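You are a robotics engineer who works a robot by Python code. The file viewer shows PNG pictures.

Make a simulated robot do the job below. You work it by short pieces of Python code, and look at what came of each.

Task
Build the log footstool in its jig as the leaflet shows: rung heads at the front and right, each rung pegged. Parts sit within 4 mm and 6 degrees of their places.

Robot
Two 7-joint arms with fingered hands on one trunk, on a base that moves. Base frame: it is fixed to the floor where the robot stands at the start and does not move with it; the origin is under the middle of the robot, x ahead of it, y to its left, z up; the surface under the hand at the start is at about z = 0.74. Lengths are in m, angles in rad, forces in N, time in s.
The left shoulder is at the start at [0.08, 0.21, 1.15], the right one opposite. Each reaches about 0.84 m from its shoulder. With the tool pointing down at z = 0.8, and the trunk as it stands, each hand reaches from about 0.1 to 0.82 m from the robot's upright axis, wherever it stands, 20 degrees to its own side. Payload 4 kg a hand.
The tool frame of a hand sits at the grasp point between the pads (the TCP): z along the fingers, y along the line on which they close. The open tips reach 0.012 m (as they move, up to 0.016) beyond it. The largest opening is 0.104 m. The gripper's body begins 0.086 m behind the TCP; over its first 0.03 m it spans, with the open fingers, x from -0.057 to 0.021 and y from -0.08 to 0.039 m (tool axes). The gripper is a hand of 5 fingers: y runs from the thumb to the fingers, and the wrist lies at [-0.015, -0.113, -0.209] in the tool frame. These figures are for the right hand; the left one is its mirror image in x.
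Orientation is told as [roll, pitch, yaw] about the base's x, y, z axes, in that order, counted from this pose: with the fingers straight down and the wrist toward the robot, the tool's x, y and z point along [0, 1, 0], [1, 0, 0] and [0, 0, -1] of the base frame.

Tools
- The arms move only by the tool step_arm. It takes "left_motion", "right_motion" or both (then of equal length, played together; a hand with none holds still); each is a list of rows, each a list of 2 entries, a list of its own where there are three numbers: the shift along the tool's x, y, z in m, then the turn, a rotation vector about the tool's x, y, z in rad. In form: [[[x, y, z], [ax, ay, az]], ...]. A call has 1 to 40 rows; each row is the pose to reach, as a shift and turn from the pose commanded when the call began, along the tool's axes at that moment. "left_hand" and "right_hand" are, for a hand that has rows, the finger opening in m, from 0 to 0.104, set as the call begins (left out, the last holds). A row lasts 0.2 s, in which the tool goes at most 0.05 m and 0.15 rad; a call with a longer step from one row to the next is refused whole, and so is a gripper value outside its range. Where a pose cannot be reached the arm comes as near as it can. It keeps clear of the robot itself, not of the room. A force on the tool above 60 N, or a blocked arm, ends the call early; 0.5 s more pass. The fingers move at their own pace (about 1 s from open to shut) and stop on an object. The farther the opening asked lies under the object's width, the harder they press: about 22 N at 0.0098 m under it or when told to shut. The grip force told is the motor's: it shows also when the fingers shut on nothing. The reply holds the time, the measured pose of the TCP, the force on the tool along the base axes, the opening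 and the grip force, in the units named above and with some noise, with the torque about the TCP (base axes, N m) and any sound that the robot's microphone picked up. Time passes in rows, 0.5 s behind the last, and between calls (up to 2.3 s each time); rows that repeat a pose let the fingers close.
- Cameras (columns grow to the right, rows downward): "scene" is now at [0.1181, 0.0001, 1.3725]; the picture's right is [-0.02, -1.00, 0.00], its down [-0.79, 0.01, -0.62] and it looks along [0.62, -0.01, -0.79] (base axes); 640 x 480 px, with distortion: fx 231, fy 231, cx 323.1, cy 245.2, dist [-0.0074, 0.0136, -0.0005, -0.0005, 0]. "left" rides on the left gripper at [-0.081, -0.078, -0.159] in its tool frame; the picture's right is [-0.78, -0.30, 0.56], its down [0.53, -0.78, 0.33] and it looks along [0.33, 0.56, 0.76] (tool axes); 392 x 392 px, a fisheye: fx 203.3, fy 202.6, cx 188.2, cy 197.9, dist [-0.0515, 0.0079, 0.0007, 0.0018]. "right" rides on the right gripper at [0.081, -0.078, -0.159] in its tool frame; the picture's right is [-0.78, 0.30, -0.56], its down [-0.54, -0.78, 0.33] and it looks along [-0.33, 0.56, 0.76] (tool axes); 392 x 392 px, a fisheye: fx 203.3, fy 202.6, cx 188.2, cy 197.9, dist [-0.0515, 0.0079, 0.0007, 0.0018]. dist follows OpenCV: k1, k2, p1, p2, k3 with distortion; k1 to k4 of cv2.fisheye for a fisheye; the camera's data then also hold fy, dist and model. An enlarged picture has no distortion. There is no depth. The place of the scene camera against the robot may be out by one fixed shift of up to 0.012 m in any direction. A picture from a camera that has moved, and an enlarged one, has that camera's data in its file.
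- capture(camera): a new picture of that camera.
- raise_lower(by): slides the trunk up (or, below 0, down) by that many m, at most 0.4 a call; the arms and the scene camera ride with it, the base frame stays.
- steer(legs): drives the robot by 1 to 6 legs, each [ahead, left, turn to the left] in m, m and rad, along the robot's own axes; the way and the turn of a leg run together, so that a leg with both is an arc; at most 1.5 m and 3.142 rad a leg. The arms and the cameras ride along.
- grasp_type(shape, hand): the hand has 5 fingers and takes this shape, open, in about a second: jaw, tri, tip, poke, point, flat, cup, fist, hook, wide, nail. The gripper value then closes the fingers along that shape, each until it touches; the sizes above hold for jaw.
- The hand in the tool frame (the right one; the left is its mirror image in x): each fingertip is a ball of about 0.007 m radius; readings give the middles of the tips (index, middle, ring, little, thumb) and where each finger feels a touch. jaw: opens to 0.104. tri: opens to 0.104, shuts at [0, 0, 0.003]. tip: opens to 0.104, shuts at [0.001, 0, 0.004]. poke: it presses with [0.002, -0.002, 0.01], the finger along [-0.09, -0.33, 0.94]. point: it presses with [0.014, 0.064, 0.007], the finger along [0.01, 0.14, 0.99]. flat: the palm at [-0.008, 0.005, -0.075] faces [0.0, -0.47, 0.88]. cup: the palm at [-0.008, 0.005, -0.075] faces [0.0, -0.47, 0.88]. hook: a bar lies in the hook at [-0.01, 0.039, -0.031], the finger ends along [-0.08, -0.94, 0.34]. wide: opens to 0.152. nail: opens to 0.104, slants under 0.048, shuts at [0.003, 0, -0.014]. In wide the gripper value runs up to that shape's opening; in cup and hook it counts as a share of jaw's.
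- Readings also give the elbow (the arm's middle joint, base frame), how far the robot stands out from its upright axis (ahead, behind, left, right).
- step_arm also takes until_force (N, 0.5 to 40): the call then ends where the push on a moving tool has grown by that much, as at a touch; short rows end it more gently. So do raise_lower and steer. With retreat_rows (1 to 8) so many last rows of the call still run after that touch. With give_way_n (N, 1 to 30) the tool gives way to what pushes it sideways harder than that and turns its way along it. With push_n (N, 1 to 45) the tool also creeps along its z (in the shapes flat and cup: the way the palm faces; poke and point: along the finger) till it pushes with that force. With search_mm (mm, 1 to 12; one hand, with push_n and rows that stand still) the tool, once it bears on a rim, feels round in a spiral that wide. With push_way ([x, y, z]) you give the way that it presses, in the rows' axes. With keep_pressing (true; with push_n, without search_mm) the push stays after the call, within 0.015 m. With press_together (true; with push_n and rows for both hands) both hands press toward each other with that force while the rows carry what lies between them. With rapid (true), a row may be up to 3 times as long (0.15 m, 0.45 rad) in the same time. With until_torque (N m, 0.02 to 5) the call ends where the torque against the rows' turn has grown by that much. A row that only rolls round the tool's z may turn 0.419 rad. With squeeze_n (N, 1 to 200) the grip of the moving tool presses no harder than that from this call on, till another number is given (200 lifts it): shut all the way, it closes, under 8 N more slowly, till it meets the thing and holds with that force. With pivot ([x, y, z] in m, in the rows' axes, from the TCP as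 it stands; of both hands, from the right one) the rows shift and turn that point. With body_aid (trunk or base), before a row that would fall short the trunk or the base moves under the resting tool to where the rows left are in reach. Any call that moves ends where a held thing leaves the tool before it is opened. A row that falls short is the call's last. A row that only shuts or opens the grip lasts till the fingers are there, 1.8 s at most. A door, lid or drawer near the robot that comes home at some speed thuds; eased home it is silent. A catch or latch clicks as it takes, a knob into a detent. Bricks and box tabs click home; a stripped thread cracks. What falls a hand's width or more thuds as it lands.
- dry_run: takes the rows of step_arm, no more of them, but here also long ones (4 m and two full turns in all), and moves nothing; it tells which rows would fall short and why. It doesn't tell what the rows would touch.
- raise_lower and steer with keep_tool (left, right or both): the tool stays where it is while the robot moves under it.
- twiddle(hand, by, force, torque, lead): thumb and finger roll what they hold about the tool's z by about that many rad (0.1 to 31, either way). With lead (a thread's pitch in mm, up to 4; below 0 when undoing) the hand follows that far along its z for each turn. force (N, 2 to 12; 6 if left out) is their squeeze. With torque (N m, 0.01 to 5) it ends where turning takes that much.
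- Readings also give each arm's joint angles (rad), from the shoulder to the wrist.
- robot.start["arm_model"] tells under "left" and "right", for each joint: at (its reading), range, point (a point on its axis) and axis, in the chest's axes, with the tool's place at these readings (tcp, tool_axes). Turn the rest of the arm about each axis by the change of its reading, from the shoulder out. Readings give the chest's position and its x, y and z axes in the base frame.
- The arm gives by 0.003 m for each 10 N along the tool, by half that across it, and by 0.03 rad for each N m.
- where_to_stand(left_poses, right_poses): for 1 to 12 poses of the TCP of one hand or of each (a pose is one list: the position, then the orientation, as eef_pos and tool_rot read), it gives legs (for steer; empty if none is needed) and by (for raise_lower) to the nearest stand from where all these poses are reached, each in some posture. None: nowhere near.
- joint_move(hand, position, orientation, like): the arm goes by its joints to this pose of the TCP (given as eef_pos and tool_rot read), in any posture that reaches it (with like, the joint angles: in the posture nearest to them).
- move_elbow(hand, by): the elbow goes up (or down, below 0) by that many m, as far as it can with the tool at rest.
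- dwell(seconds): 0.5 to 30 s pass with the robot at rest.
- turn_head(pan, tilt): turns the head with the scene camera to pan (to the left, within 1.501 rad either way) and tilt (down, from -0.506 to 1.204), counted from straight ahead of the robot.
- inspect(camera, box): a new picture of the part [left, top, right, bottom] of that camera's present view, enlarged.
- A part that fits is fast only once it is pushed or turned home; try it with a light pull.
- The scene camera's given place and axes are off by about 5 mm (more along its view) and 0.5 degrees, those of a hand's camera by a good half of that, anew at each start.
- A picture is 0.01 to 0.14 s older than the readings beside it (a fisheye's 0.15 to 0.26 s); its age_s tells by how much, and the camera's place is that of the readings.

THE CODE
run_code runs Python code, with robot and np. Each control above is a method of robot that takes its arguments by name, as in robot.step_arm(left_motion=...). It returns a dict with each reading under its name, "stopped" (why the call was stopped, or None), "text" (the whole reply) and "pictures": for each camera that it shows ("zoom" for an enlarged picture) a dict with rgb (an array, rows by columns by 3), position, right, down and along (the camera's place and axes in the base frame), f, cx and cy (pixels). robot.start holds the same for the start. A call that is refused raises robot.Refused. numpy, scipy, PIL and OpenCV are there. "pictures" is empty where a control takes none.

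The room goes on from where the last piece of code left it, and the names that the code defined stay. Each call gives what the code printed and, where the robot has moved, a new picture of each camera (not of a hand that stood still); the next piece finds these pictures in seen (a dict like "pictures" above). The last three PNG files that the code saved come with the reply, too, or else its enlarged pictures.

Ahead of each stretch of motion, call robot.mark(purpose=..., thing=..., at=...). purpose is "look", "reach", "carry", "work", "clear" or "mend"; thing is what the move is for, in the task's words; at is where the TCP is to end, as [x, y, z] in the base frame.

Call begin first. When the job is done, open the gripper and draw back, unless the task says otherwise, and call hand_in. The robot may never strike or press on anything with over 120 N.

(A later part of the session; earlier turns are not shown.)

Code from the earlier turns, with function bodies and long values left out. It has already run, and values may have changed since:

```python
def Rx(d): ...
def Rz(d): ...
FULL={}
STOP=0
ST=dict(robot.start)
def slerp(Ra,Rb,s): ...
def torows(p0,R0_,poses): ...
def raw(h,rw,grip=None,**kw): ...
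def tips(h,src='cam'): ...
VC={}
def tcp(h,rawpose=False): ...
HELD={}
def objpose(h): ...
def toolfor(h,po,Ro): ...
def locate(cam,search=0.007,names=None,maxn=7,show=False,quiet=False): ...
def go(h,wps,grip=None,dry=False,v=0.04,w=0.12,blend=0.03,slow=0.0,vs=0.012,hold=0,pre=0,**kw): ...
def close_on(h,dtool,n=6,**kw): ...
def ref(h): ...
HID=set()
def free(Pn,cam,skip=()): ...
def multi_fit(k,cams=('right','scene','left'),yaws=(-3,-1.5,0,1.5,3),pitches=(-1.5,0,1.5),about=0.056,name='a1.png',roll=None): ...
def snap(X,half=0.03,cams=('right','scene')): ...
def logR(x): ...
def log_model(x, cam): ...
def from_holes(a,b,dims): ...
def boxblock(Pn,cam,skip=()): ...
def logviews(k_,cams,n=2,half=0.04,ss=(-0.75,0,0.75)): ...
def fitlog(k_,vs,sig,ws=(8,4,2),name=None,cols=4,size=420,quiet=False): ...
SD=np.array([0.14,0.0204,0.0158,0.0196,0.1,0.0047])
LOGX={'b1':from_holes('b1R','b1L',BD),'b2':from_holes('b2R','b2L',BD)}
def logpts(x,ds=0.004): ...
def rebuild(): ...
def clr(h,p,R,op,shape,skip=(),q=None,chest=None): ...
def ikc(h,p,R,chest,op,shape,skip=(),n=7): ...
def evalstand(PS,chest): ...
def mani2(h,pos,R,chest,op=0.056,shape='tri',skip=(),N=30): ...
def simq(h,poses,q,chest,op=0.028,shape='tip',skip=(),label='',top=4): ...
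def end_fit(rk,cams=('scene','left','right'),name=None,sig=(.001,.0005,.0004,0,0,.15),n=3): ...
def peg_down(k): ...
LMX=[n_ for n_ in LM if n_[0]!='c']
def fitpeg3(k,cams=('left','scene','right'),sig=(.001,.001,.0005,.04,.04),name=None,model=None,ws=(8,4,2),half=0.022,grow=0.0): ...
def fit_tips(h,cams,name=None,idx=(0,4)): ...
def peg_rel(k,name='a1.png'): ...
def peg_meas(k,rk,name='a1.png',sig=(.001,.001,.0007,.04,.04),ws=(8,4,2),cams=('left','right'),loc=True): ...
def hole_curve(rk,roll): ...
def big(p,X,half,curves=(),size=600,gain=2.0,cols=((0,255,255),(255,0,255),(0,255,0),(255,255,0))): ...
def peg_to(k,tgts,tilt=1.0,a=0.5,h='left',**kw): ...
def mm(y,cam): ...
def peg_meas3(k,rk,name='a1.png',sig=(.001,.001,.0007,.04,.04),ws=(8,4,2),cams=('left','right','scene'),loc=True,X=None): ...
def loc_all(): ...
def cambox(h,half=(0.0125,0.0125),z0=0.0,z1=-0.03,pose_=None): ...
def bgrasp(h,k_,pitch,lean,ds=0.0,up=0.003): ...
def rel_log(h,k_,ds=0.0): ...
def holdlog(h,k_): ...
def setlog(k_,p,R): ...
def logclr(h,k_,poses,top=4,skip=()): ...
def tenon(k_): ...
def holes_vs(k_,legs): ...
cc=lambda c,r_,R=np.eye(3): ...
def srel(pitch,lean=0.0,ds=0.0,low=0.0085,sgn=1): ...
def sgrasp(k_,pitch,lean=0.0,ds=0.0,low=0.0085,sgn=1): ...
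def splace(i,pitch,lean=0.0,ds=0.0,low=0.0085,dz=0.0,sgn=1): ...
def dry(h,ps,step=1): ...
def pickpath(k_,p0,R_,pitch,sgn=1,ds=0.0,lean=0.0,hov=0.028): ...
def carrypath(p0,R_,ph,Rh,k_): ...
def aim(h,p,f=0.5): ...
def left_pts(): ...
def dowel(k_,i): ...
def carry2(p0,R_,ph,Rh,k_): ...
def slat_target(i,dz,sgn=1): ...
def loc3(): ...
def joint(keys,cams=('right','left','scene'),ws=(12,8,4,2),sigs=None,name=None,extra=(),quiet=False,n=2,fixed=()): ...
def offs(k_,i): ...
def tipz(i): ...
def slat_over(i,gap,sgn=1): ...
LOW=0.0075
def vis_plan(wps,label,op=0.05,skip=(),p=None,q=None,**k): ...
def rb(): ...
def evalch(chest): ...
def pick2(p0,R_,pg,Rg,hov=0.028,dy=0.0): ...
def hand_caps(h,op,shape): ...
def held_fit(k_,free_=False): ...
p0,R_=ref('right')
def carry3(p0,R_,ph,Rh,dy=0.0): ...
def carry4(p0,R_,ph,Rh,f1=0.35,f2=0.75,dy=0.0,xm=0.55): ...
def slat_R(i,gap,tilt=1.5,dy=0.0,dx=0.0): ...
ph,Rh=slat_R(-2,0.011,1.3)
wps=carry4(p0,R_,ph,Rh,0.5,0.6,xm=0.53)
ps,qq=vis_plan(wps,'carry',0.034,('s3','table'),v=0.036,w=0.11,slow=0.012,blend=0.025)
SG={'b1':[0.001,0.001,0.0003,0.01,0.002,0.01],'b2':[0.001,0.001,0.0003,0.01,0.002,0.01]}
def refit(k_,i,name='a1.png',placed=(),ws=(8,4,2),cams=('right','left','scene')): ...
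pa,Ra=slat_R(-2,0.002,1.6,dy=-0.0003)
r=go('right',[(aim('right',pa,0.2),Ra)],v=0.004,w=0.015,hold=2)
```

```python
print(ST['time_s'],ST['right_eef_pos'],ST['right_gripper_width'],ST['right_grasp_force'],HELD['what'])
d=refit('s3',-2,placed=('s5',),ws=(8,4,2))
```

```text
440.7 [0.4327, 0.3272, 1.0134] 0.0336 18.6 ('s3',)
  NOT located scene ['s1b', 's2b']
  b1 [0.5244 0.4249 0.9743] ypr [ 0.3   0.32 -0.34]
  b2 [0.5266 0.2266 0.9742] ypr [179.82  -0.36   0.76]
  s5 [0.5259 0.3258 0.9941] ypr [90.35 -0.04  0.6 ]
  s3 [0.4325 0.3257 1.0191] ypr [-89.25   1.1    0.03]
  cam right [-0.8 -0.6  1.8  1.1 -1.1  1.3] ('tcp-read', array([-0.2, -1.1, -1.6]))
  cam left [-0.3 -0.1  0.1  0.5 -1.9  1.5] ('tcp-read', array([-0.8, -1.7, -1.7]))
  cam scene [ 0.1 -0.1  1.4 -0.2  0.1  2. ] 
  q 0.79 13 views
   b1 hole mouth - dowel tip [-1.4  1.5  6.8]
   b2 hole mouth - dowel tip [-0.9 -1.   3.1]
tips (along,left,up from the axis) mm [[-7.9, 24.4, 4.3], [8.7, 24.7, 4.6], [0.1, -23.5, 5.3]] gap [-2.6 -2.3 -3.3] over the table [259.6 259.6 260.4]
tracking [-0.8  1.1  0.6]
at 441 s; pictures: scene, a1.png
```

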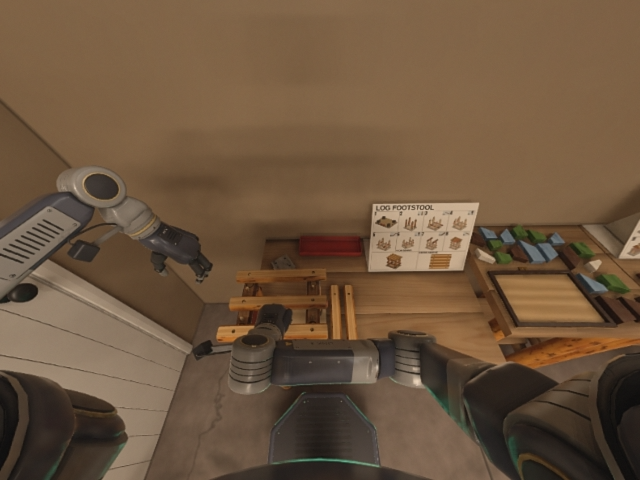

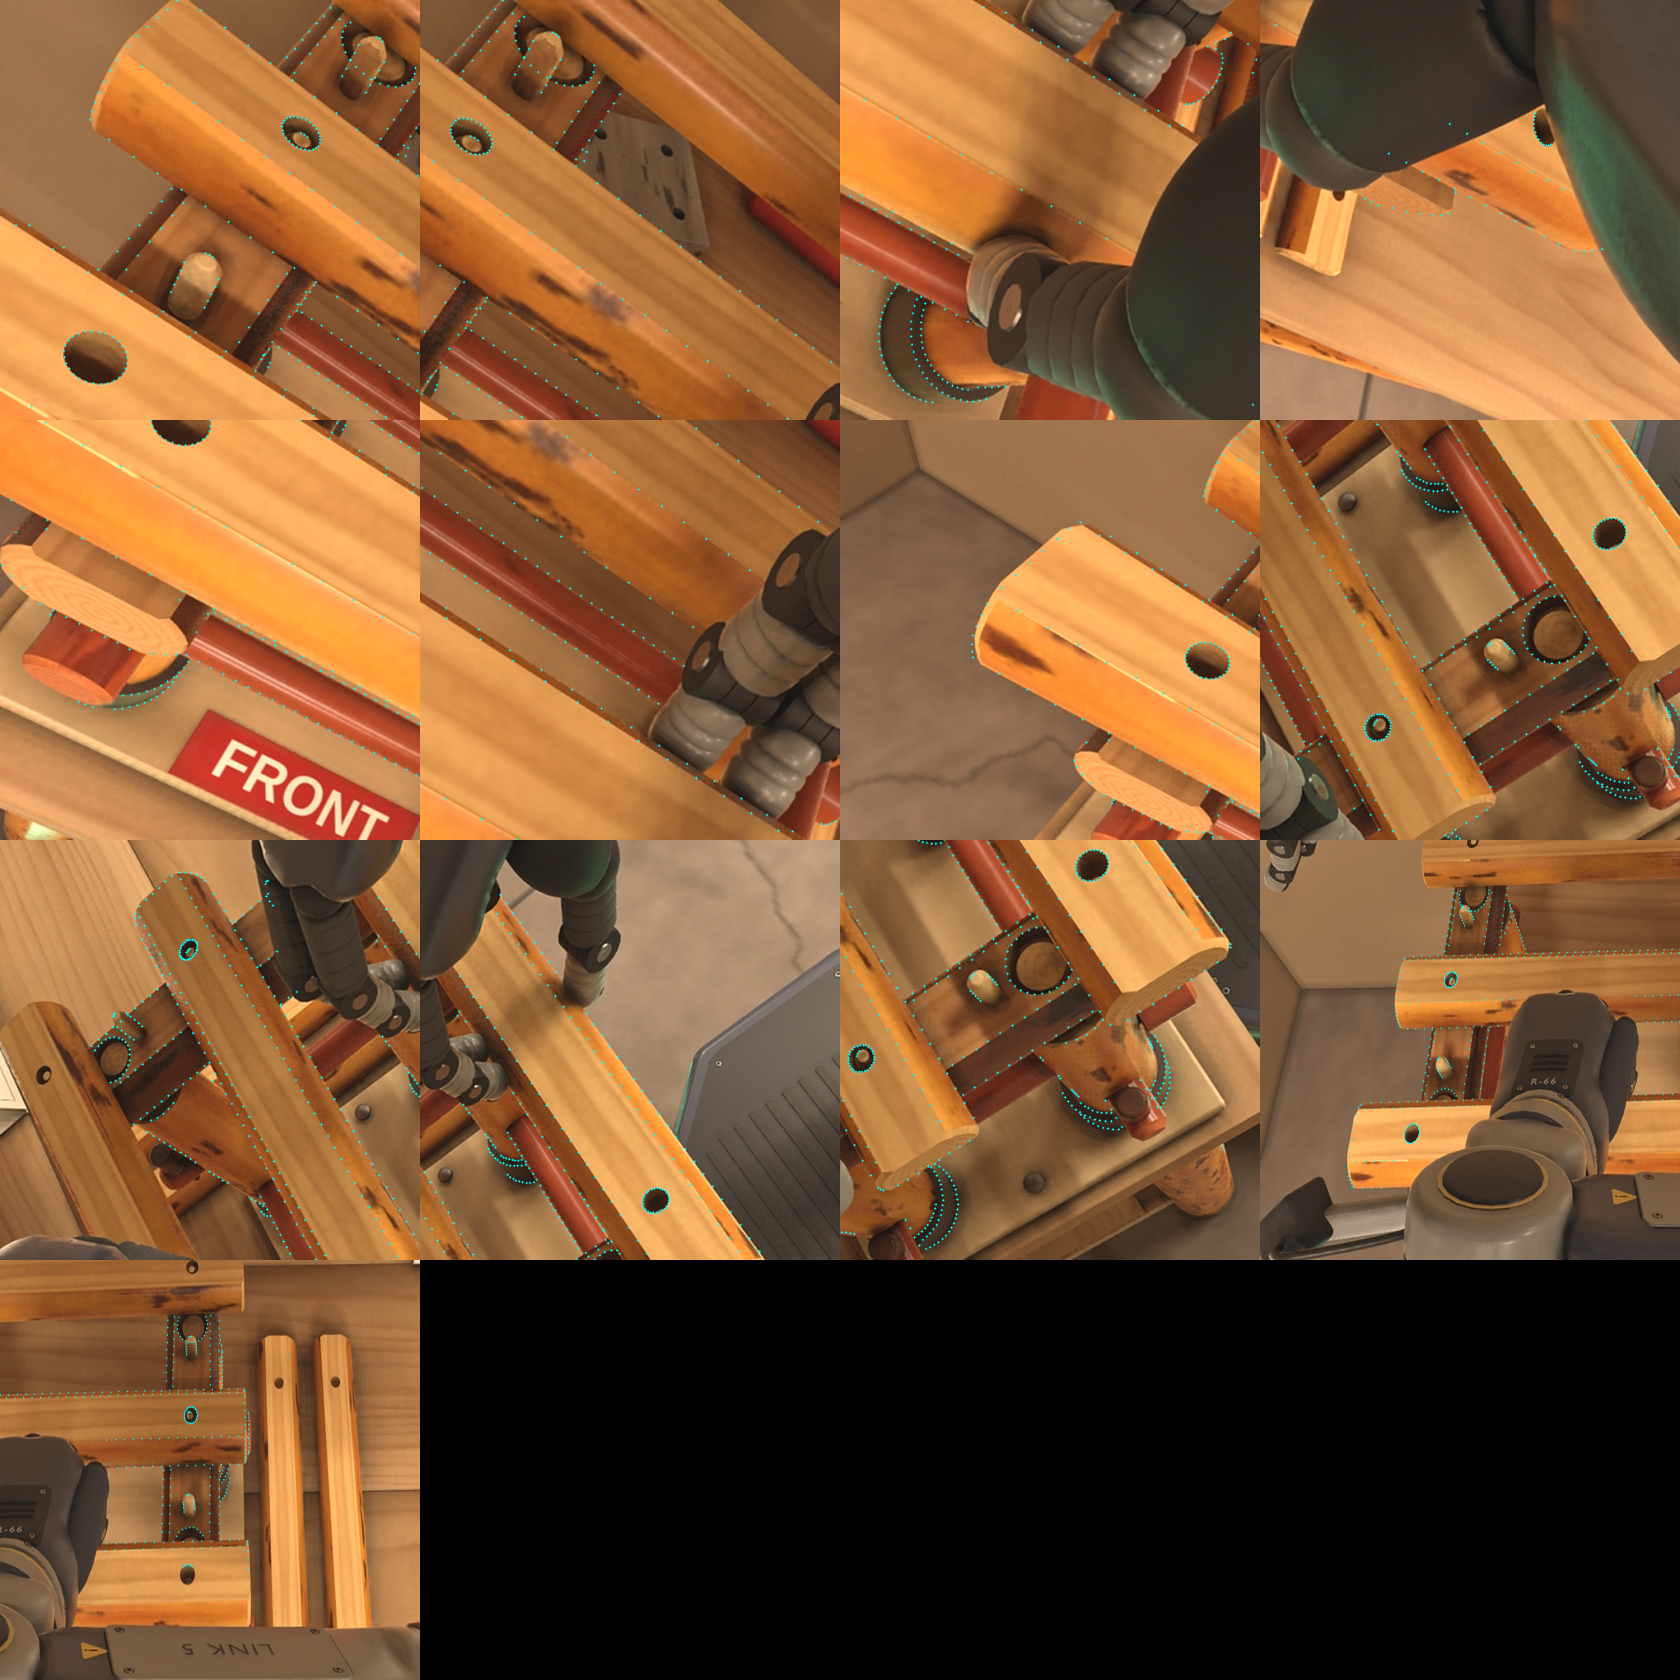

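```python
p0,R_=ref('right')
seq=[(0.0005,0.0003,0.0015,0),(0.0007,0.0003,0.004,0),(0.0007,0.0003,0.0065,0),(0.0007,-0.0006,0.008,-0.2),(0.0007,-0.0012,0.009,-0.7),(0.0007,-0.0012,0.011,-1.1),(0.0007,-0.0012,0.0135,-1.1),(0.0007,-0.0012,0.0135,-1.1)]
r=raw('right',torows(p0,R_,[(p0+[a,b,-c],Rx(t)@R_) for a,b,c,t in seq]),until_force=5)
d=refit('s3',-2,placed=('s5',),ws=(18,12,6,3,2))
```

```text
t 442.5 stopped: None
right tcp [0.4339 0.3235 1.0019] [-0.2 -0.   0.3] read [0.435, 0.3246, 1.0015] F [0.1, 0.5, -0.8] M [0.0, -0.02, 0.01] w 0.0329 gf 18.5 
   q [-0.351, 0.478, -1.185, 1.627, -0.208, -1.77, 1.456] el [0.3379, 0.0221, 1.1248] chest [0.1308, 0.2042, 1.3967]
  > right_touch: [[0.0089, 0.0198, 0.0057], [-0.0088, 0.0202, 0.0059], -, -, [-0.0001, -0.02, 0.005]]
  > right joints allow a turn about the tool's z of: [0.524, -4.363]
  NOT located scene ['s1b', 's2b']
  b1 [0.5241 0.4249 0.9742] ypr [0.38 0.15 0.02]
  b2 [0.5265 0.2257 0.9742] ypr [180.65  -0.36   0.72]
  s5 [0.5255 0.3253 0.9939] ypr [90.4   0.01  0.38]
  s3 [0.4341 0.3231 1.0074] ypr [-89.65   2.69   0.45]
  cam right [ 0.3  0.4 -0.1 -0.4  1.4  0.3] ('tcp-read', array([-0.6, -1.2, -1.1]))
  cam left [ 1.  -0.3 -0.3 -0.4 -0.   0. ] ('tcp-read', array([-1.7, -1.3, -1.4]))
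  cam scene [-0.   0.   1.2  0.5 -0.1  0.1] 
  q 0.78 14 views
   b1 hole mouth - dowel tip [ 1.5 -0.4 -1.7]
   b2 hole mouth - dowel tip [  0.3  -0.8 -11.4]
tips (along,left,up from the axis) mm [[-7.7, 24.6, 4.0], [9.2, 24.3, 5.3], [0.7, -23.3, 5.7]] gap [-2.5 -2.5 -3.4] over the table [248.  248.5 249. ]
tracking [ 0.9 -0.3  2.2]
at 443 s; pictures: scene, right, a1.png
```

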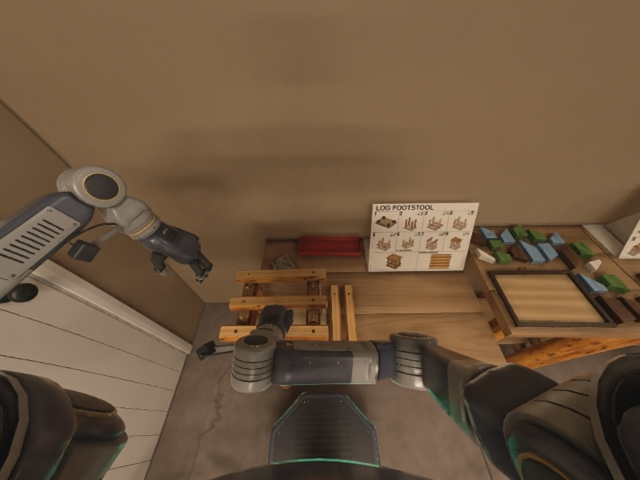

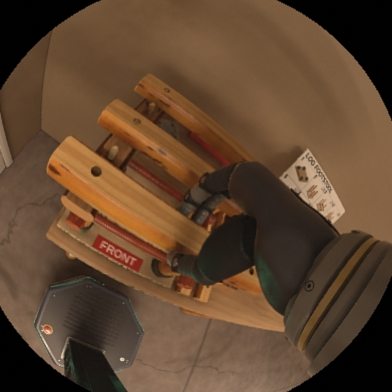

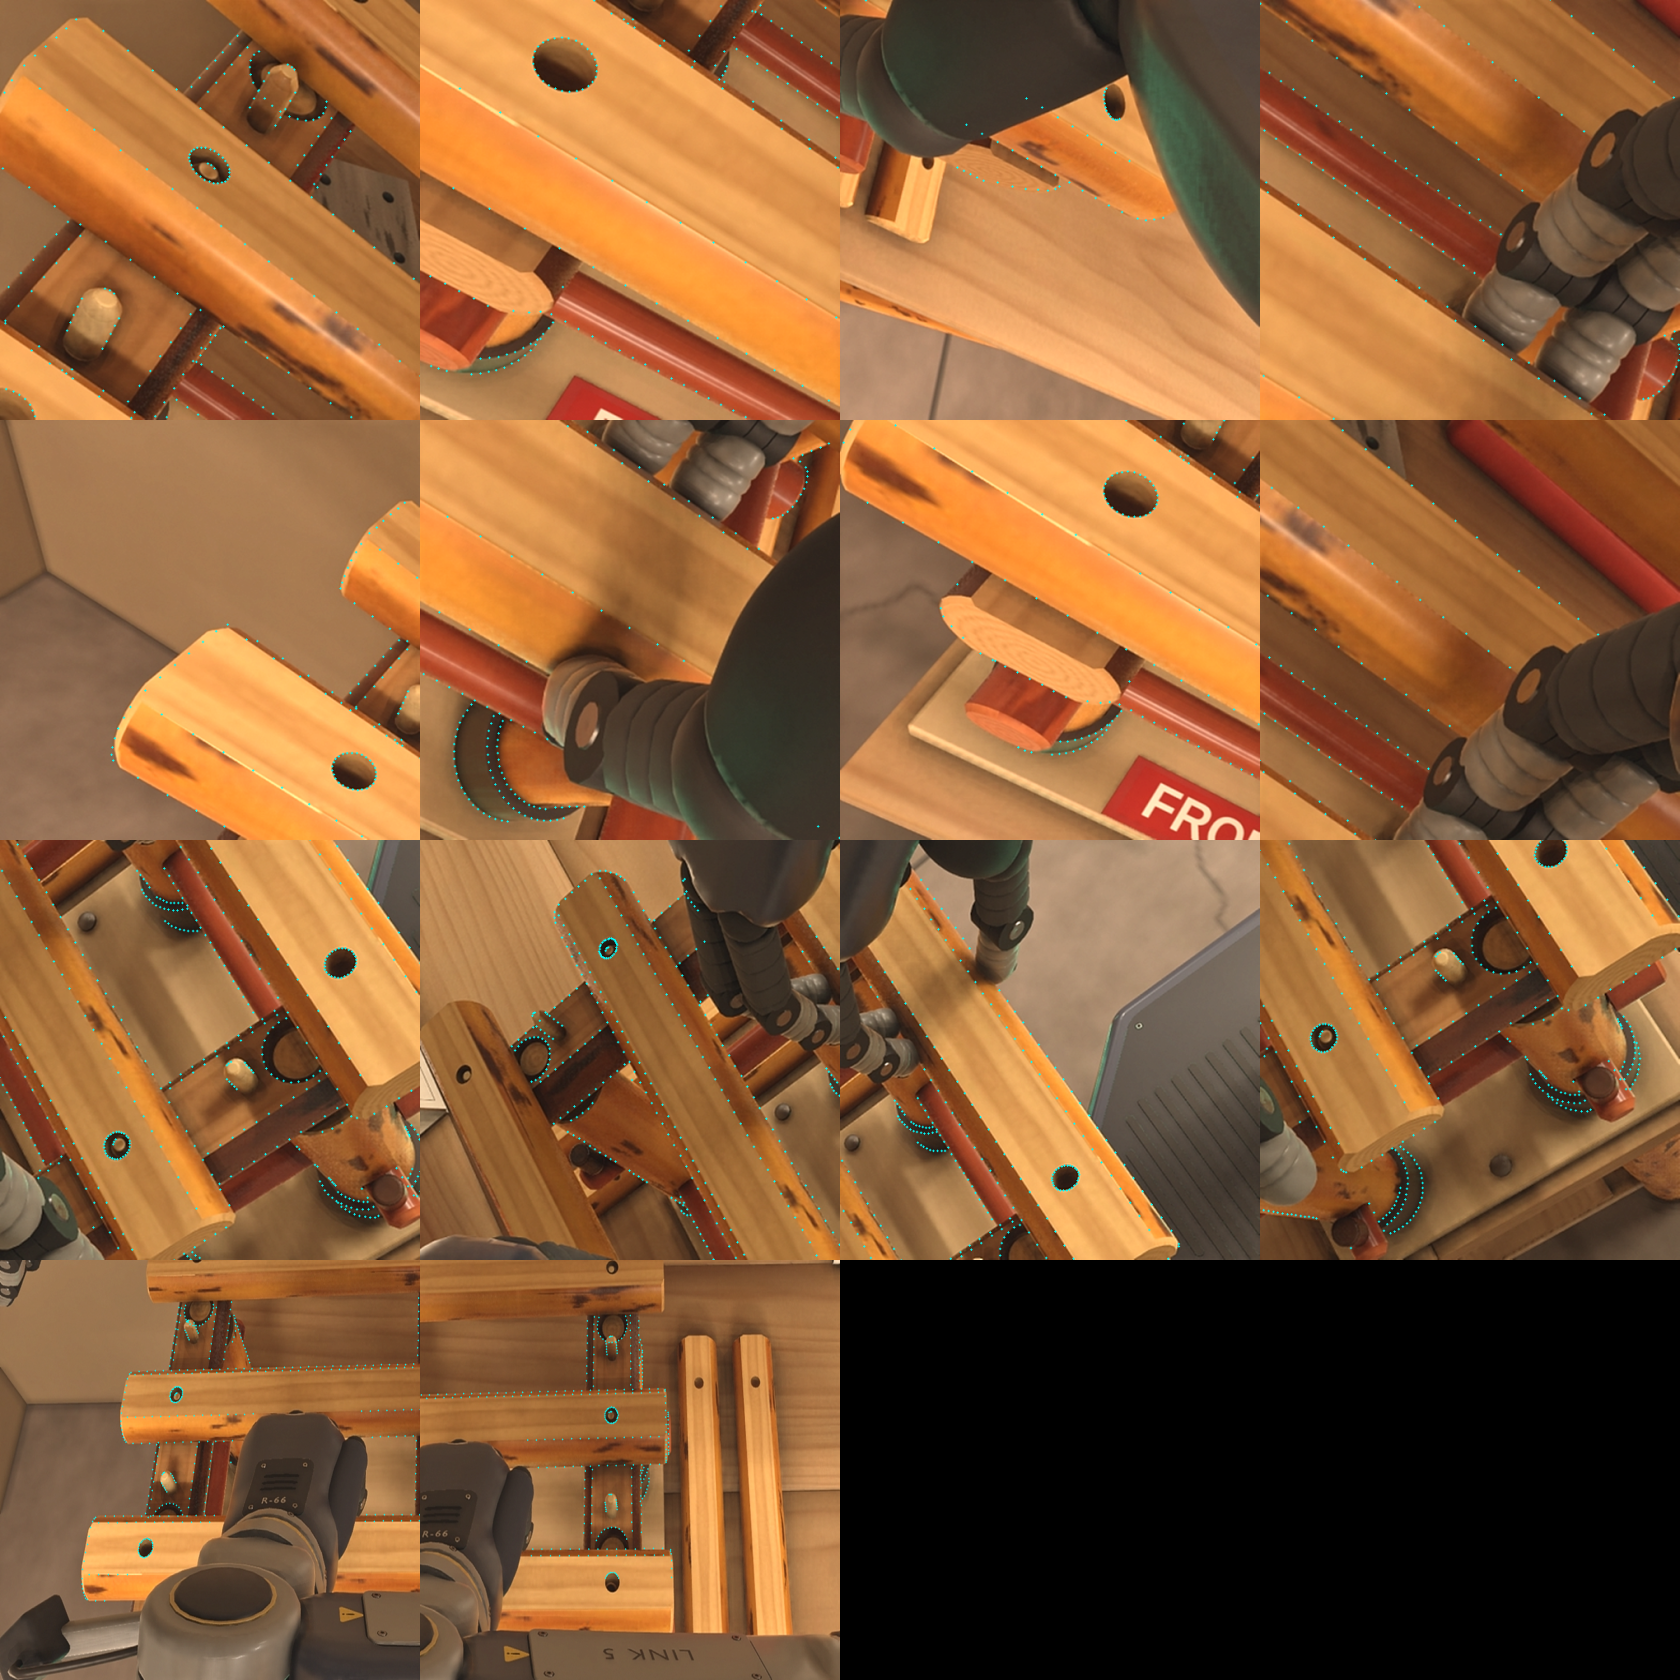

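```python
p0,R_=ref('right')
seq=[(-0.0006,0.0002,0.0,-0.4,0.2),(-0.001,0.0003,0.001,-1.0,0.3),(-0.001,0.0003,0.003,-1.5,0.3)]+[(-0.0008,0.0004,z_,-1.5,0.3) for z_ in (0.006,0.009,0.012,0.014,0.0155,0.0155)]
r=raw('right',torows(p0,R_,[(p0+[a,b,-c],Rz(y_)@Rx(t)@R_) for a,b,c,t,y_ in seq]),until_force=6)
HELD['what']=(); LOGX['s3'][:6]=[0.4335,0.3238,0.9945,np.radians(-89.4),0,0]
d=refit('s3',-2,placed=('s5',),ws=(14,10,6,3,2)); rel_log('right','s3')
```

```text
t 444.7 stopped: stopped in row 9 (right hand): the force on the tool changed by as much as was asked; the commanded pose now lies on the row's line, as far along as the tool got
right tcp [0.4316 0.3235 0.9898] [-1.6  0.2  0.4] read [0.4337, 0.3257, 0.9903] F [-0.4, -0.5, 2.2] M [-0.02, -0.01, 0.02] w 0.0326 gf 18.7 
   q [-0.375, 0.48, -1.18, 1.581, -0.208, -1.758, 1.463] el [0.3354, 0.0234, 1.1296] chest [0.1309, 0.2042, 1.3967]
  > right_touch: [[0.0095, 0.0196, 0.0052], [-0.0095, 0.0204, 0.0056], -, -, [-0.0004, -0.019, 0.0056]]
  > right joints allow a turn about the tool's z of: [0.524, -4.363]
  > stopped in row 9 (right hand): the force on the tool changed by as much as was asked; the commanded pose now lies on the row's line, as far along as the tool got
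  NOT located scene ['s1b', 's2b']
  b1 [0.5242 0.4249 0.9744] ypr [ 0.34  0.18 -0.04]
  b2 [0.5263 0.2258 0.9741] ypr [180.45  -0.3    0.72]
  s5 [0.5255 0.3253 0.9941] ypr [90.34 -0.07  0.29]
  s3 [0.4334 0.3251 0.9941] ypr [-89.88   0.1   -0.48]
  cam right [-1.4 -1.4  0.8 -0.2  0.1 -0.8] ('tcp-read', array([-0.4, -0.8, -2.1]))
  cam left [ 0.   0.2  0.2 -1.  -1.3  0.9] ('tcp-read', array([-1.4, -1.5, -1.8]))
  cam scene [ 0.2 -0.2  1.4 -0.1 -0.   1.8] 
  q 0.79 14 views
   b1 hole mouth - dowel tip [  0.7   0.8 -19.8]
   b2 hole mouth - dowel tip [ -1.   -0.2 -20. ]
tracking [-0.2 -0.4  1.6]
tips (along,left,up from the axis) mm [[-8.6, 24.7, 5.6], [9.1, 24.2, 6.6], [0.9, -23.5, 6.5]] gap [-2.1 -2.4 -3. ] over the table [235.6 236.5 236.9]
at 445 s; pictures: scene, right, a1.png
```

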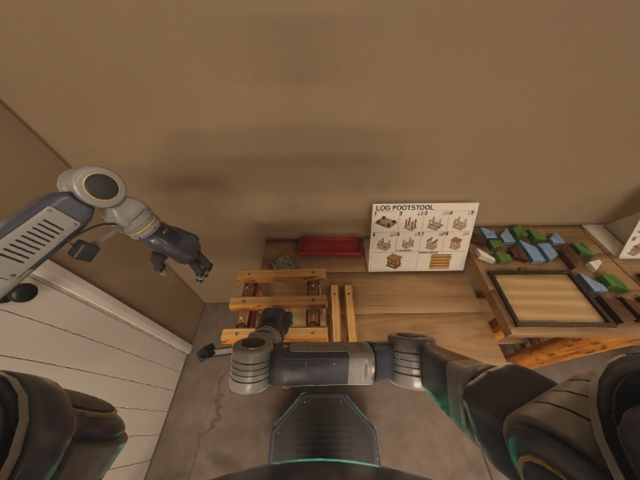

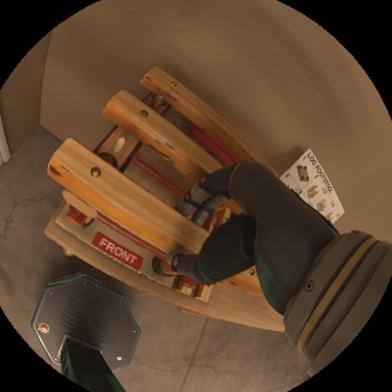

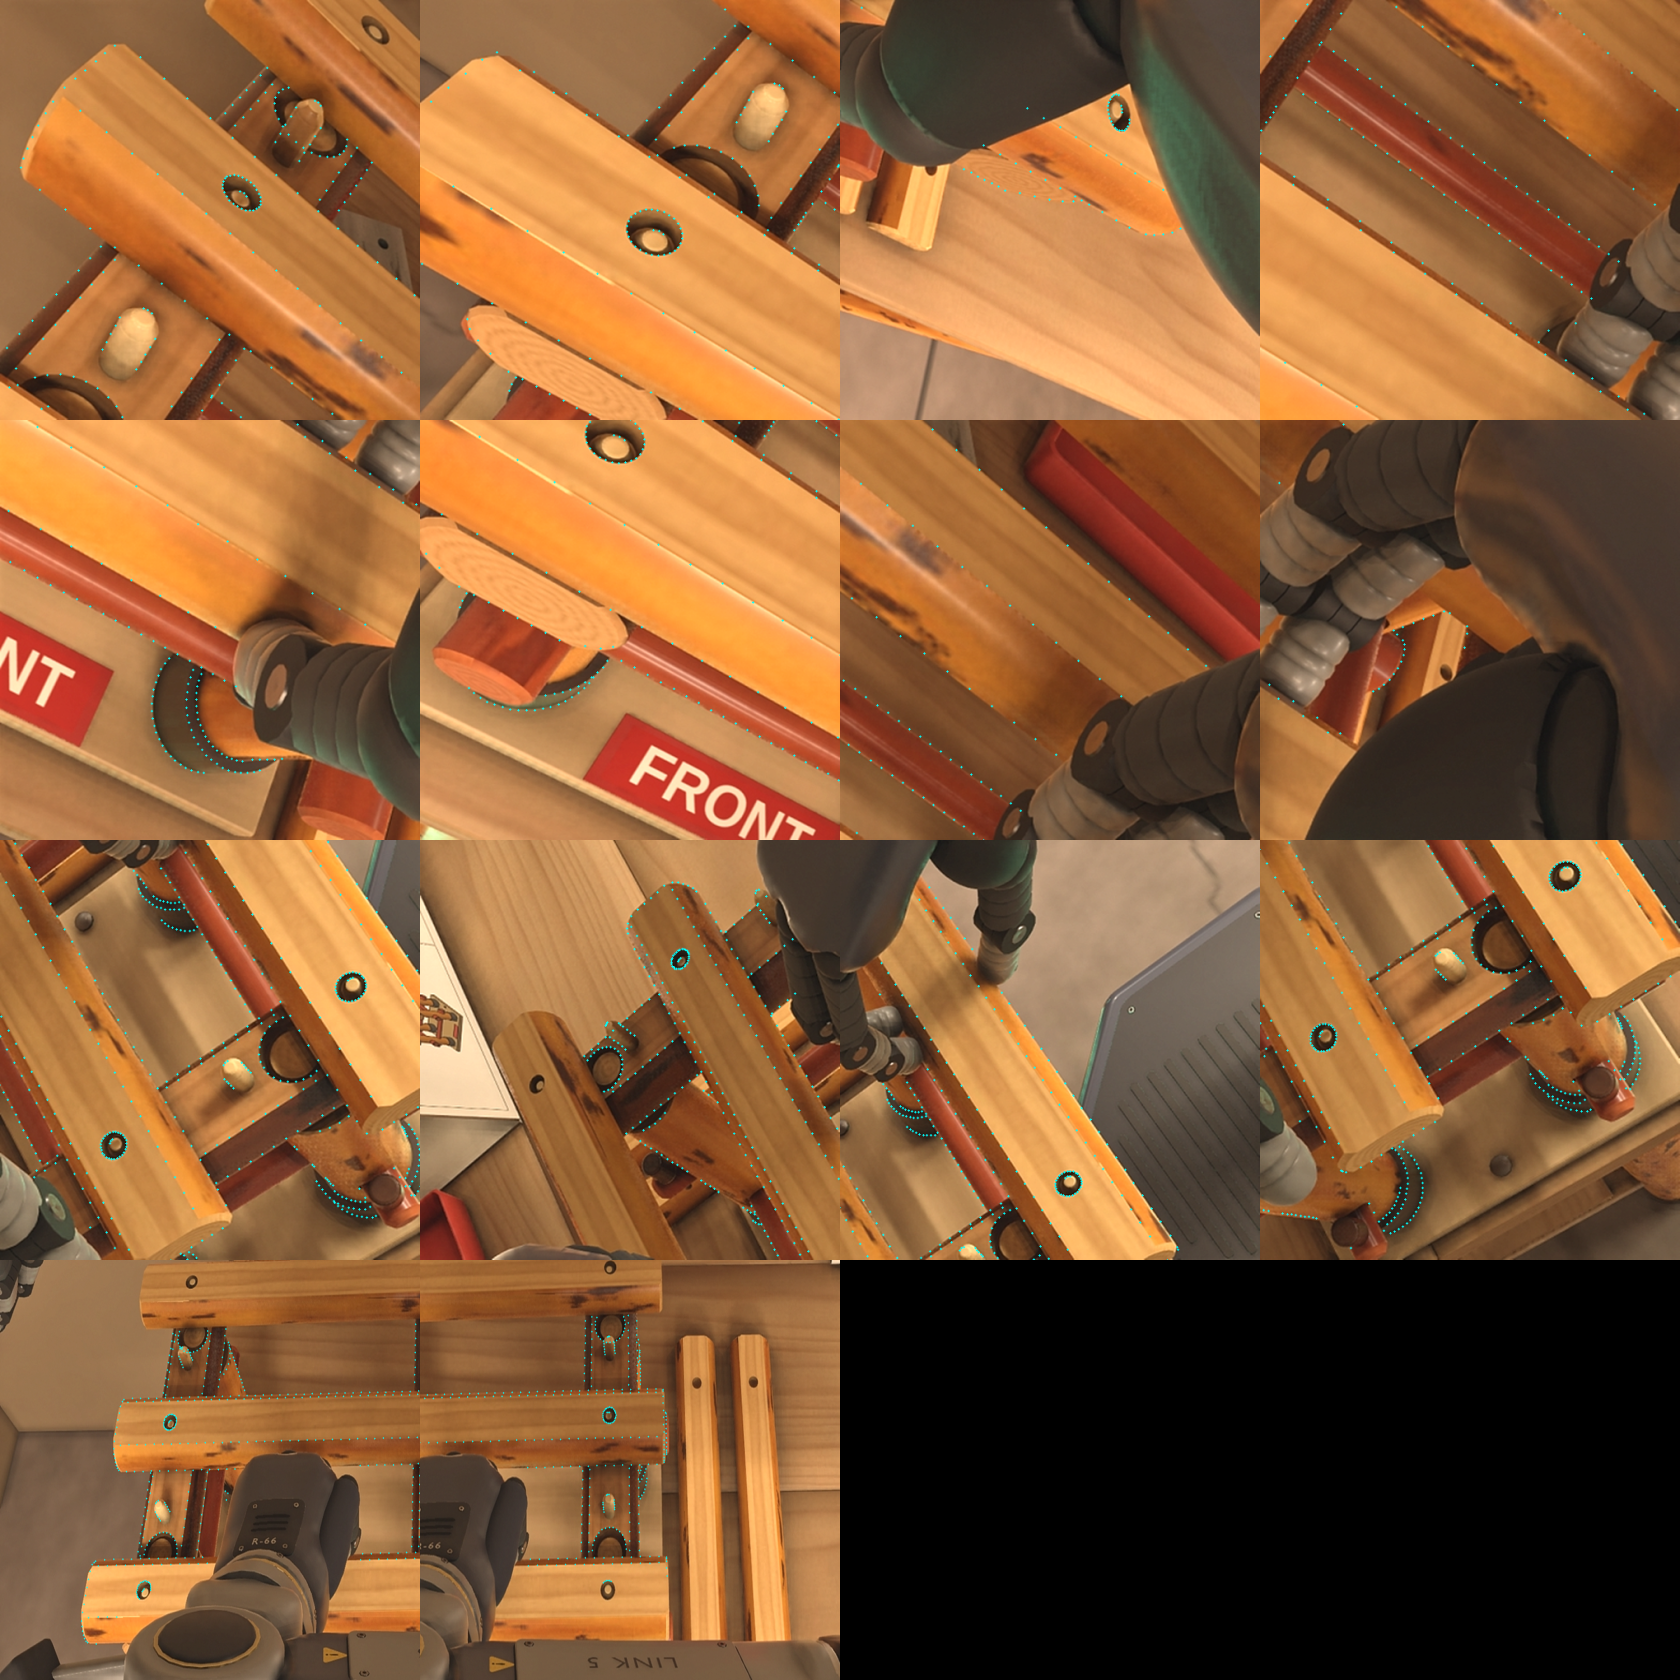

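```python
rb(); vs=logviews('s2',['scene']); fitlog('s2',vs,[0.002,0.002,0.0001,0.02,0,0])
if abs(LOGX['s2'][1]-0.0915)>0.003: print('moved?')
p0,R_=ref('right'); pg,Rg=sgrasp('s2',0,low=LOW); pg=pg+[0,-0.003,0]; pc=tcp('right')[0]
wps=[(pc+[0,0,0.048],R_),(np.array([0.51,0.17,1.04]),slerp(R_,Rg,0.15)),(np.array([0.56,0.07,1.0]),slerp(R_,Rg,0.6)),(pg+[0,-0.01,0.11],Rg),(pg+[0,0,0.055],Rg),(pg+[0,0,0.026],Rg)]
ps,qq=vis_plan(wps,'s2',0.048,v=0.04,blend=0.025); ok=dry('right',ps+[(pg,Rg)]); print(ok)
```

```text
s2 [0.5587 0.0914 0.761 ] ypr [-0.13  0.    0.  ] q 0.76 
s2 21 rows err 0.0002 margin 0.15 q [ 0.6   0.61 -1.47  0.71  1.59 -0.9  -1.74] el [ 0.34 -0.12  1.15] [(7, 's3', 'thumbtip', 0), (13, 's1', 'tip0', 20), (13, 's2', 'tip0', 20), (26, 'table', 'tip0', 20), (28, 's5', 'finger1', 0)]
['every row is in reach']
at 445 s; pictures: scene, 10140_zoom.png, 10141_zoom.png, 10142_zoom.png
```

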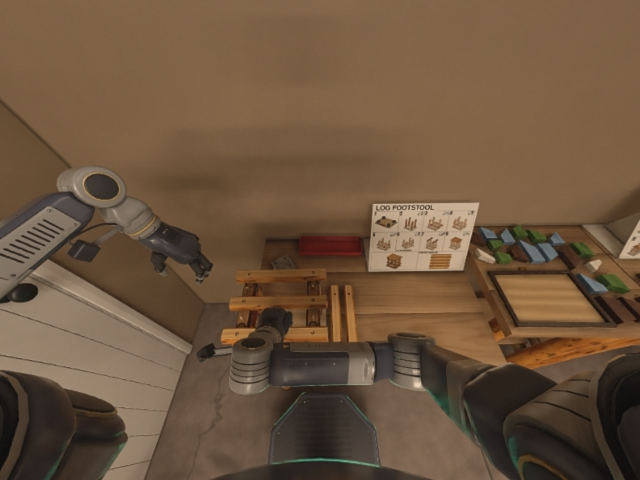

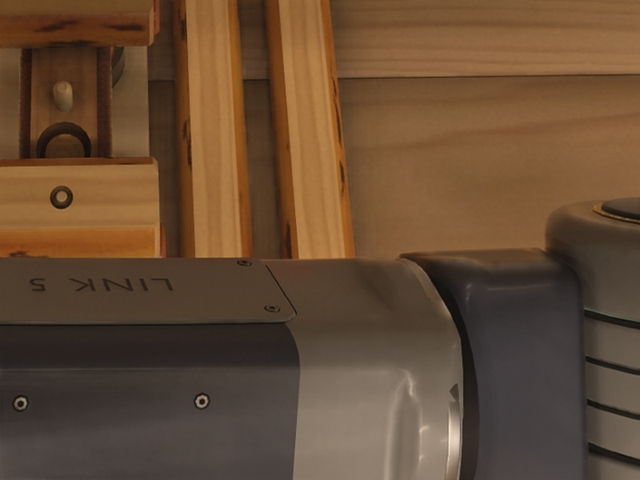

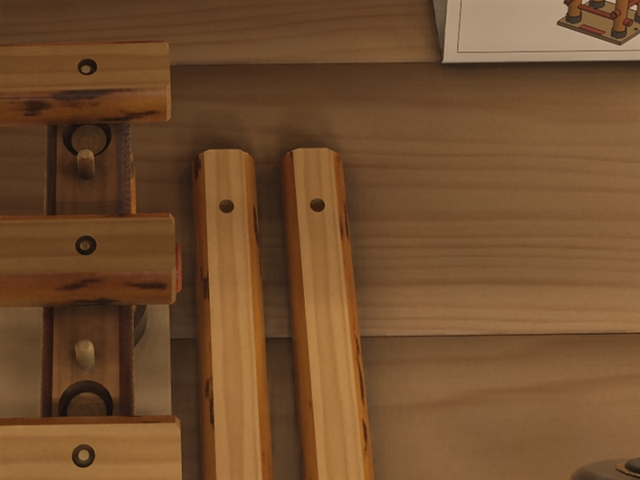

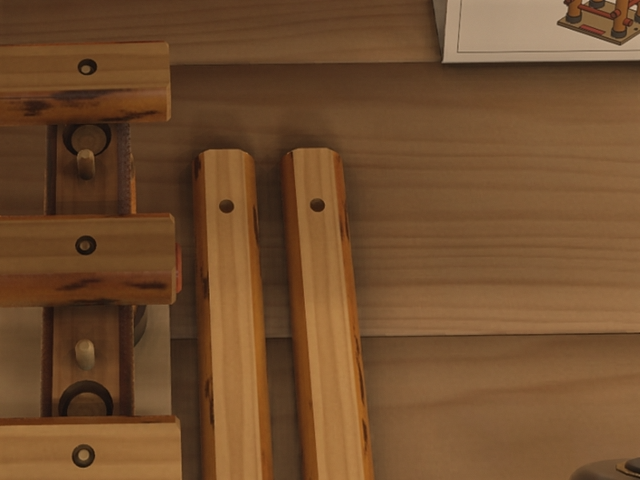

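```python
robot.mark(purpose='reach',thing='fourth slat',at=[float(a) for a in pg+[0,-0.01,0]])
r=go('right',wps,grip=0.048,pre=2,v=0.04,blend=0.025,hold=2); print(r['stopped'])
locate('scene',quiet=True); VC[('right',STOP)]=np.zeros(6); locate('right',names=LMX)
vs=logviews('s2',['right']); fitlog('s2',vs,[0.003,0.003,0.001,0.02,0.002,0.002],ws=(14,8,4,2),name='a1.png'); d=rel_log('right','s2'); print('tracking',((tcp('right')[0]-ref('right')[0])*1000).round(1))
```

```text
t 451.4 stopped: None
right tcp [0.5577 0.0886 0.7811] [ 0.2  0.3 89.9] read [0.5604, 0.0898, 0.7801] F [0.1, 0.1, 0.3] M [0.02, -0.02, 0.01] w 0.0478 gf 0.1 
   q [0.531, 0.478, -1.037, 0.737, 1.223, -1.037, -1.752] el [0.3111, -0.0857, 1.1271] chest [0.1309, 0.2025, 1.3959]
  > right joints allow a turn about the tool's z of: [1.396, -0.698]
None
  NOT located right ['s2f', 's1f']
s2 [0.558  0.0918 0.7611] ypr [ 0.14  0.13 -1.12] q 0.71 
tips (along,left,up from the axis) mm [[-9.4, 28.0, 32.0], [8.3, 28.0, 32.4], [0.1, -35.8, 32.5]] gap [15.1 15.4 21. ] over the table [28.6 28.9 30.3]
tracking [ 0.6  0.1 -1.3]
at 451 s; pictures: scene, right, a1.png
```

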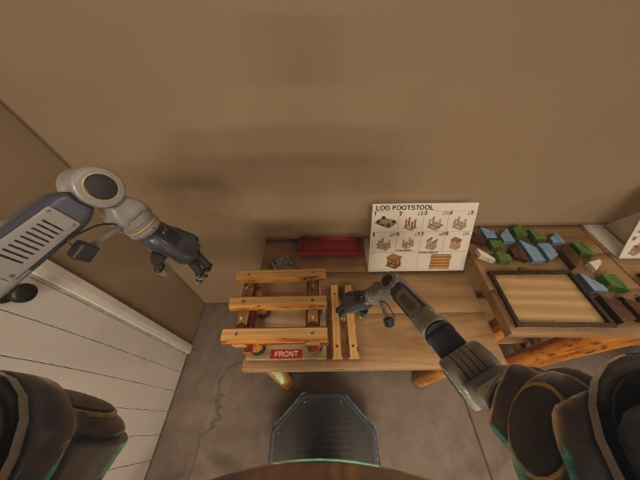

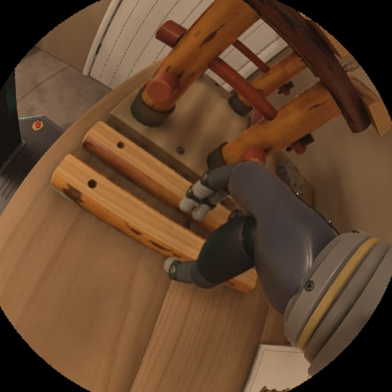

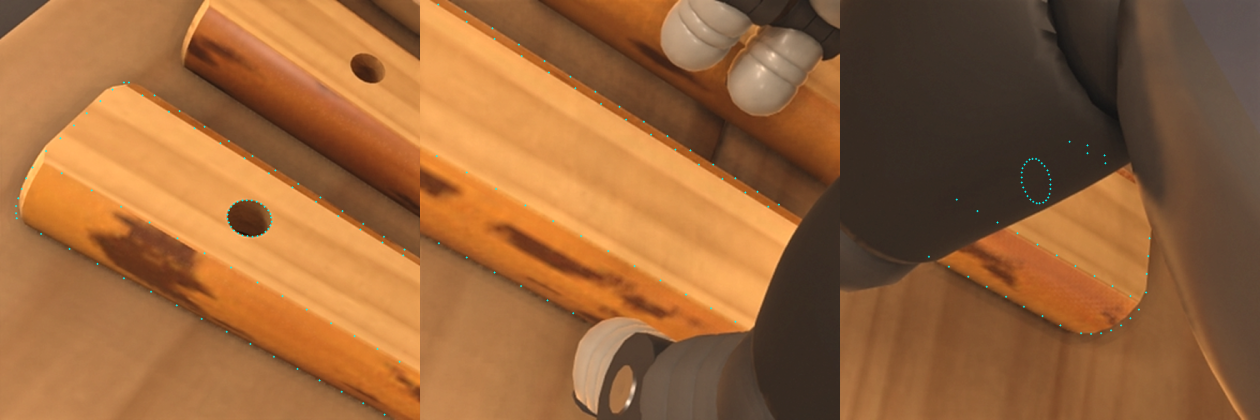

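```python
def rake(k_,dy=0.013,ds=0.0,uf=8):
    x=LOGX[k_].copy(); x[4:6]=0; LOGX[k_]=x; pg,Rg=sgrasp(k_,0,ds=ds,low=LOW); pg[1]=x[1]
    wps=[(pg+[0,-0.004,0.012],Rg),(pg+[0,-dy*0.77,0.0068],Rg),(pg+[0,-dy,0.002],Rg),(pg+[0,-dy,-0.0012],Rg)]
    r=go('right',wps,v=0.006,blend=0.003,hold=1,until_force=uf)
    VC[('right',STOP)]=np.zeros(6); FULL.pop('right',None); LOGX[k_][1]=tips('right')[:2,1].mean()-0.026
    vs=logviews(k_,['right']); fitlog(k_,vs,[0.003,0.003,0.001,0.03,0.002,0.002],ws=(16,10,6,3,2),name='a1.png'); return r,rel_log('right',k_)
HID.update(['s2f','s2b']); r,d=rake('s2')
if r['stopped'] is None and d[:,2].mean()<0.0062:
    p0,R_=ref('right'); r=close_on('right',R_.T@np.array([0,0,-0.0005 if r['right_wrist_force'][2]<2.5 else 0]),n=5,squeeze_n=18); d=held_fit('s2')
```

```text
t 453.2 stopped: None
right tcp [0.5603 0.0785 0.7536] [ 0.1  0.  89.9] read [0.562, 0.0799, 0.7512] F [0.3, 0.2, 3.4] M [0.03, -0.02, 0.04] w 0.0482 gf 0.0 
   q [0.415, 0.52, -0.967, 0.531, 1.335, -0.984, -1.906] el [0.3333, -0.0798, 1.1334] chest [0.1306, 0.2026, 1.3961]
  > right_touch: [-, [-0.0124, 0.0294, 0.0113], -, -, [0.0041, -0.0355, 0.0121]]
  > right joints allow a turn about the tool's z of: [1.222, -0.349]
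s2 [0.5594 0.0832 0.7605] ypr [ 0.56  0.13 -0.96] q 0.82 
tips (along,left,up from the axis) mm [[-7.9, 27.1, 5.1], [9.8, 27.0, 5.5], [1.1, -36.7, 5.6]] gap [0.2 0.1 9.8] over the table [1.2 1.6 2.8]
t 454.7 stopped: None
right tcp [0.5615 0.0792 0.7526] [ 0.1  0.3 89.9] read [0.5624, 0.0797, 0.7512] F [0.7, 0.7, 3.0] M [-0.03, 0.01, -0.01] w 0.0347 gf 18.0 
   q [0.417, 0.518, -0.969, 0.536, 1.328, -0.983, -1.899] el [0.3333, -0.0798, 1.1334] chest [0.1309, 0.2027, 1.3959]
  > right_touch: [[0.0072, 0.0208, 0.0038], [-0.0093, 0.0197, 0.0048], -, -, [0.0008, -0.0207, 0.0036]]
  > right joints allow a turn about the tool's z of: [1.222, -0.349]
s2 [0.5603 0.0798 0.7612] ypr [-1.31  0.13 -0.96] q 0.86 
tips (along,left,up from the axis) mm [[-7.0, 24.5, 3.8], [9.9, 25.1, 3.8], [0.3, -25.9, 4.1]] gap [-2.6 -2.  -1.2] over the table [0.6 0.5 1.8]
at 455 s; pictures: scene, right, a1.png
```

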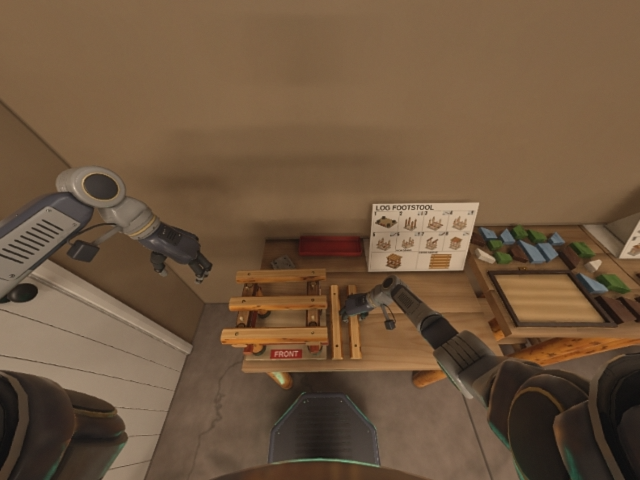

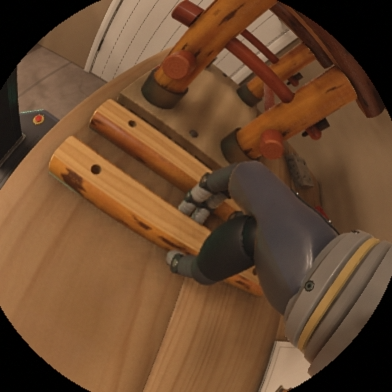

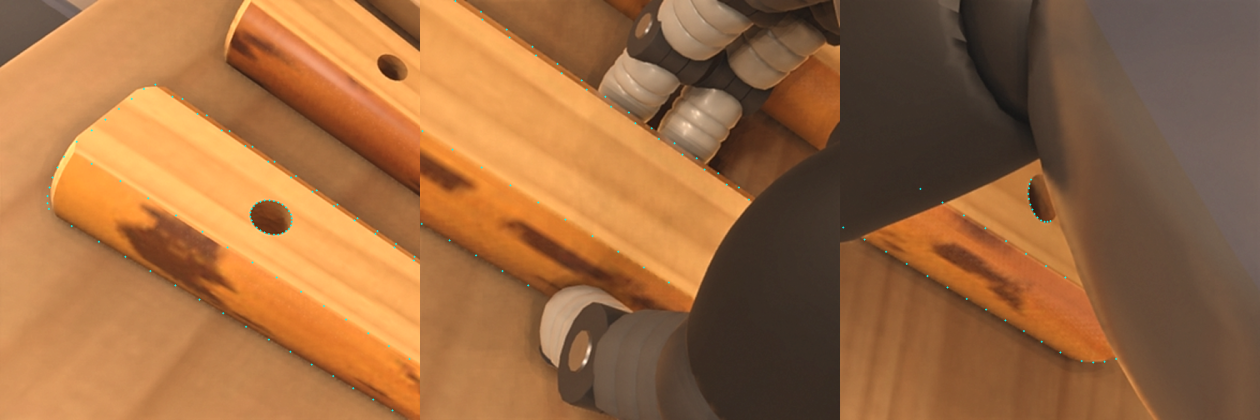

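```python
rb(); p0,R_=ref('right'); ph,Rh=slat_over(-1,0.012)
wps=carry4(p0,R_,ph,Rh,0.5,0.6,dy=-0.003,xm=0.53); ps,qq=vis_plan(wps,'carry',0.034,('s2','table'),v=0.036,w=0.11,slow=0.012,blend=0.025); logclr('right','s2',ps[1:],7); ok=dry('right',ps); print(ok)
for g in (0,-0.004,-0.007,-0.01): print(g,clr('right',*slat_over(-1,g),0.034,'tri',('s2',),qq,ST['chest position'])[:2])
if ok==['every row is in reach'] and qq[0]<0.2:
    robot.mark(purpose='carry',thing='fourth slat',at=[float(a) for a in ph-[0,0,0.018]])
    r=go('right',wps,v=0.036,w=0.11,slow=0.012,blend=0.025,hold=2)
    if r['stopped'] is None:
        HELD['what']=('s2',); d=refit('s2',-1,placed=('s5','s3'),ws=(16,12,8,4,2))
```

```text
carry 24 rows err 0.0002 margin 0.24 q [-0.3   0.55 -1.14  1.6  -0.15 -1.71  1.35] el [0.36 0.02 1.14] [(12, 's1', 'finger1', 0), (14, 's3', 'thumbtip', 23), (14, 's5', 'tip0', 23), (39, 'b2', 'thumbtip', 18), (49, 'r1', 'finger1', 0)]
  held part [(np.float64(16.8), 's3', 22), (np.float64(17.5), 's5', 22), (np.float64(20.2), 'b1', 22), (np.float64(20.2), 'b2', 22), (np.float64(32.8), 'leg4', 22), (np.float64(33.4), 'leg2', 22), (np.float64(36.7), 'table', 0)]
['every row is in reach']
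0 [(4, 's3', 'thumbtip'), (4, 's5', 'tip1')]
-0.004 [(1, 's3', 'thumbtip'), (1, 's5', 'tip1')]
-0.007 [(-1, 's3', 'thumbtip'), (-1, 's5', 'tip1')]
-0.01 [(-3, 's5', 'tip1'), (-2, 's3', 'thumbtip')]
t 460.8 stopped: None
right tcp [0.4785 0.3248 1.0168] [-0.2 -0.7  1.9] read [0.4802, 0.3241, 1.0162] F [-0.6, 0.1, -1.0] M [0.02, 0.0, -0.03] w 0.0333 gf 17.5 
   q [-0.302, 0.532, -1.126, 1.602, -0.171, -1.707, 1.337] el [0.3511, 0.0189, 1.1335] chest [0.1303, 0.2035, 1.3963]
  > right_touch: [[0.0092, 0.0195, 0.0047], [-0.0092, 0.0195, 0.0055], -, -, [-0.0002, -0.0208, 0.0047]]
  > right joints allow a turn about the tool's z of: [0.524, -4.189]
  NOT located scene ['s1b']
  b1 [0.5237 0.4247 0.9744] ypr [ 0.31  0.22 -0.06]
  b2 [0.5261 0.2261 0.974 ] ypr [180.13  -0.24   0.67]
  s5 [0.5255 0.3252 0.9935] ypr [90.39 -0.09  0.21]
  s3 [0.4333 0.325  0.9935] ypr [-89.84   0.1   -0.18]
  s2 [0.4794 0.3244 1.0214] ypr [-88.3    0.49   1.51]
  cam right [-0.1  2.3  1.8 -1.7  1.  -0.7] ('tcp-read', array([-0.5, -0.5, -2. ]))
  cam left [ 0.4 -0.3  0.3  0.9 -0.6  1.5] ('tcp-read', array([-1.6, -1.5, -2.1]))
  cam scene [ 0.   0.4  1.8  0.1 -0.   0.2] 
  q 0.81 14 views
   b1 hole mouth - dowel tip [-0.9 -0.   8.3]
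   b2 hole mouth - dowel tip [ 2.6 -1.7  7. ]
tips (along,left,up from the axis) mm [[-7.7, 25.0, 4.4], [9.7, 24.1, 5.8], [1.7, -24.1, 5.9]] gap [-2.  -2.6 -2.6] over the table [262.5 263.8 262.7]
tracking [ 0.4 -0.7  0.5]
at 461 s; pictures: scene, right, a1.png
```

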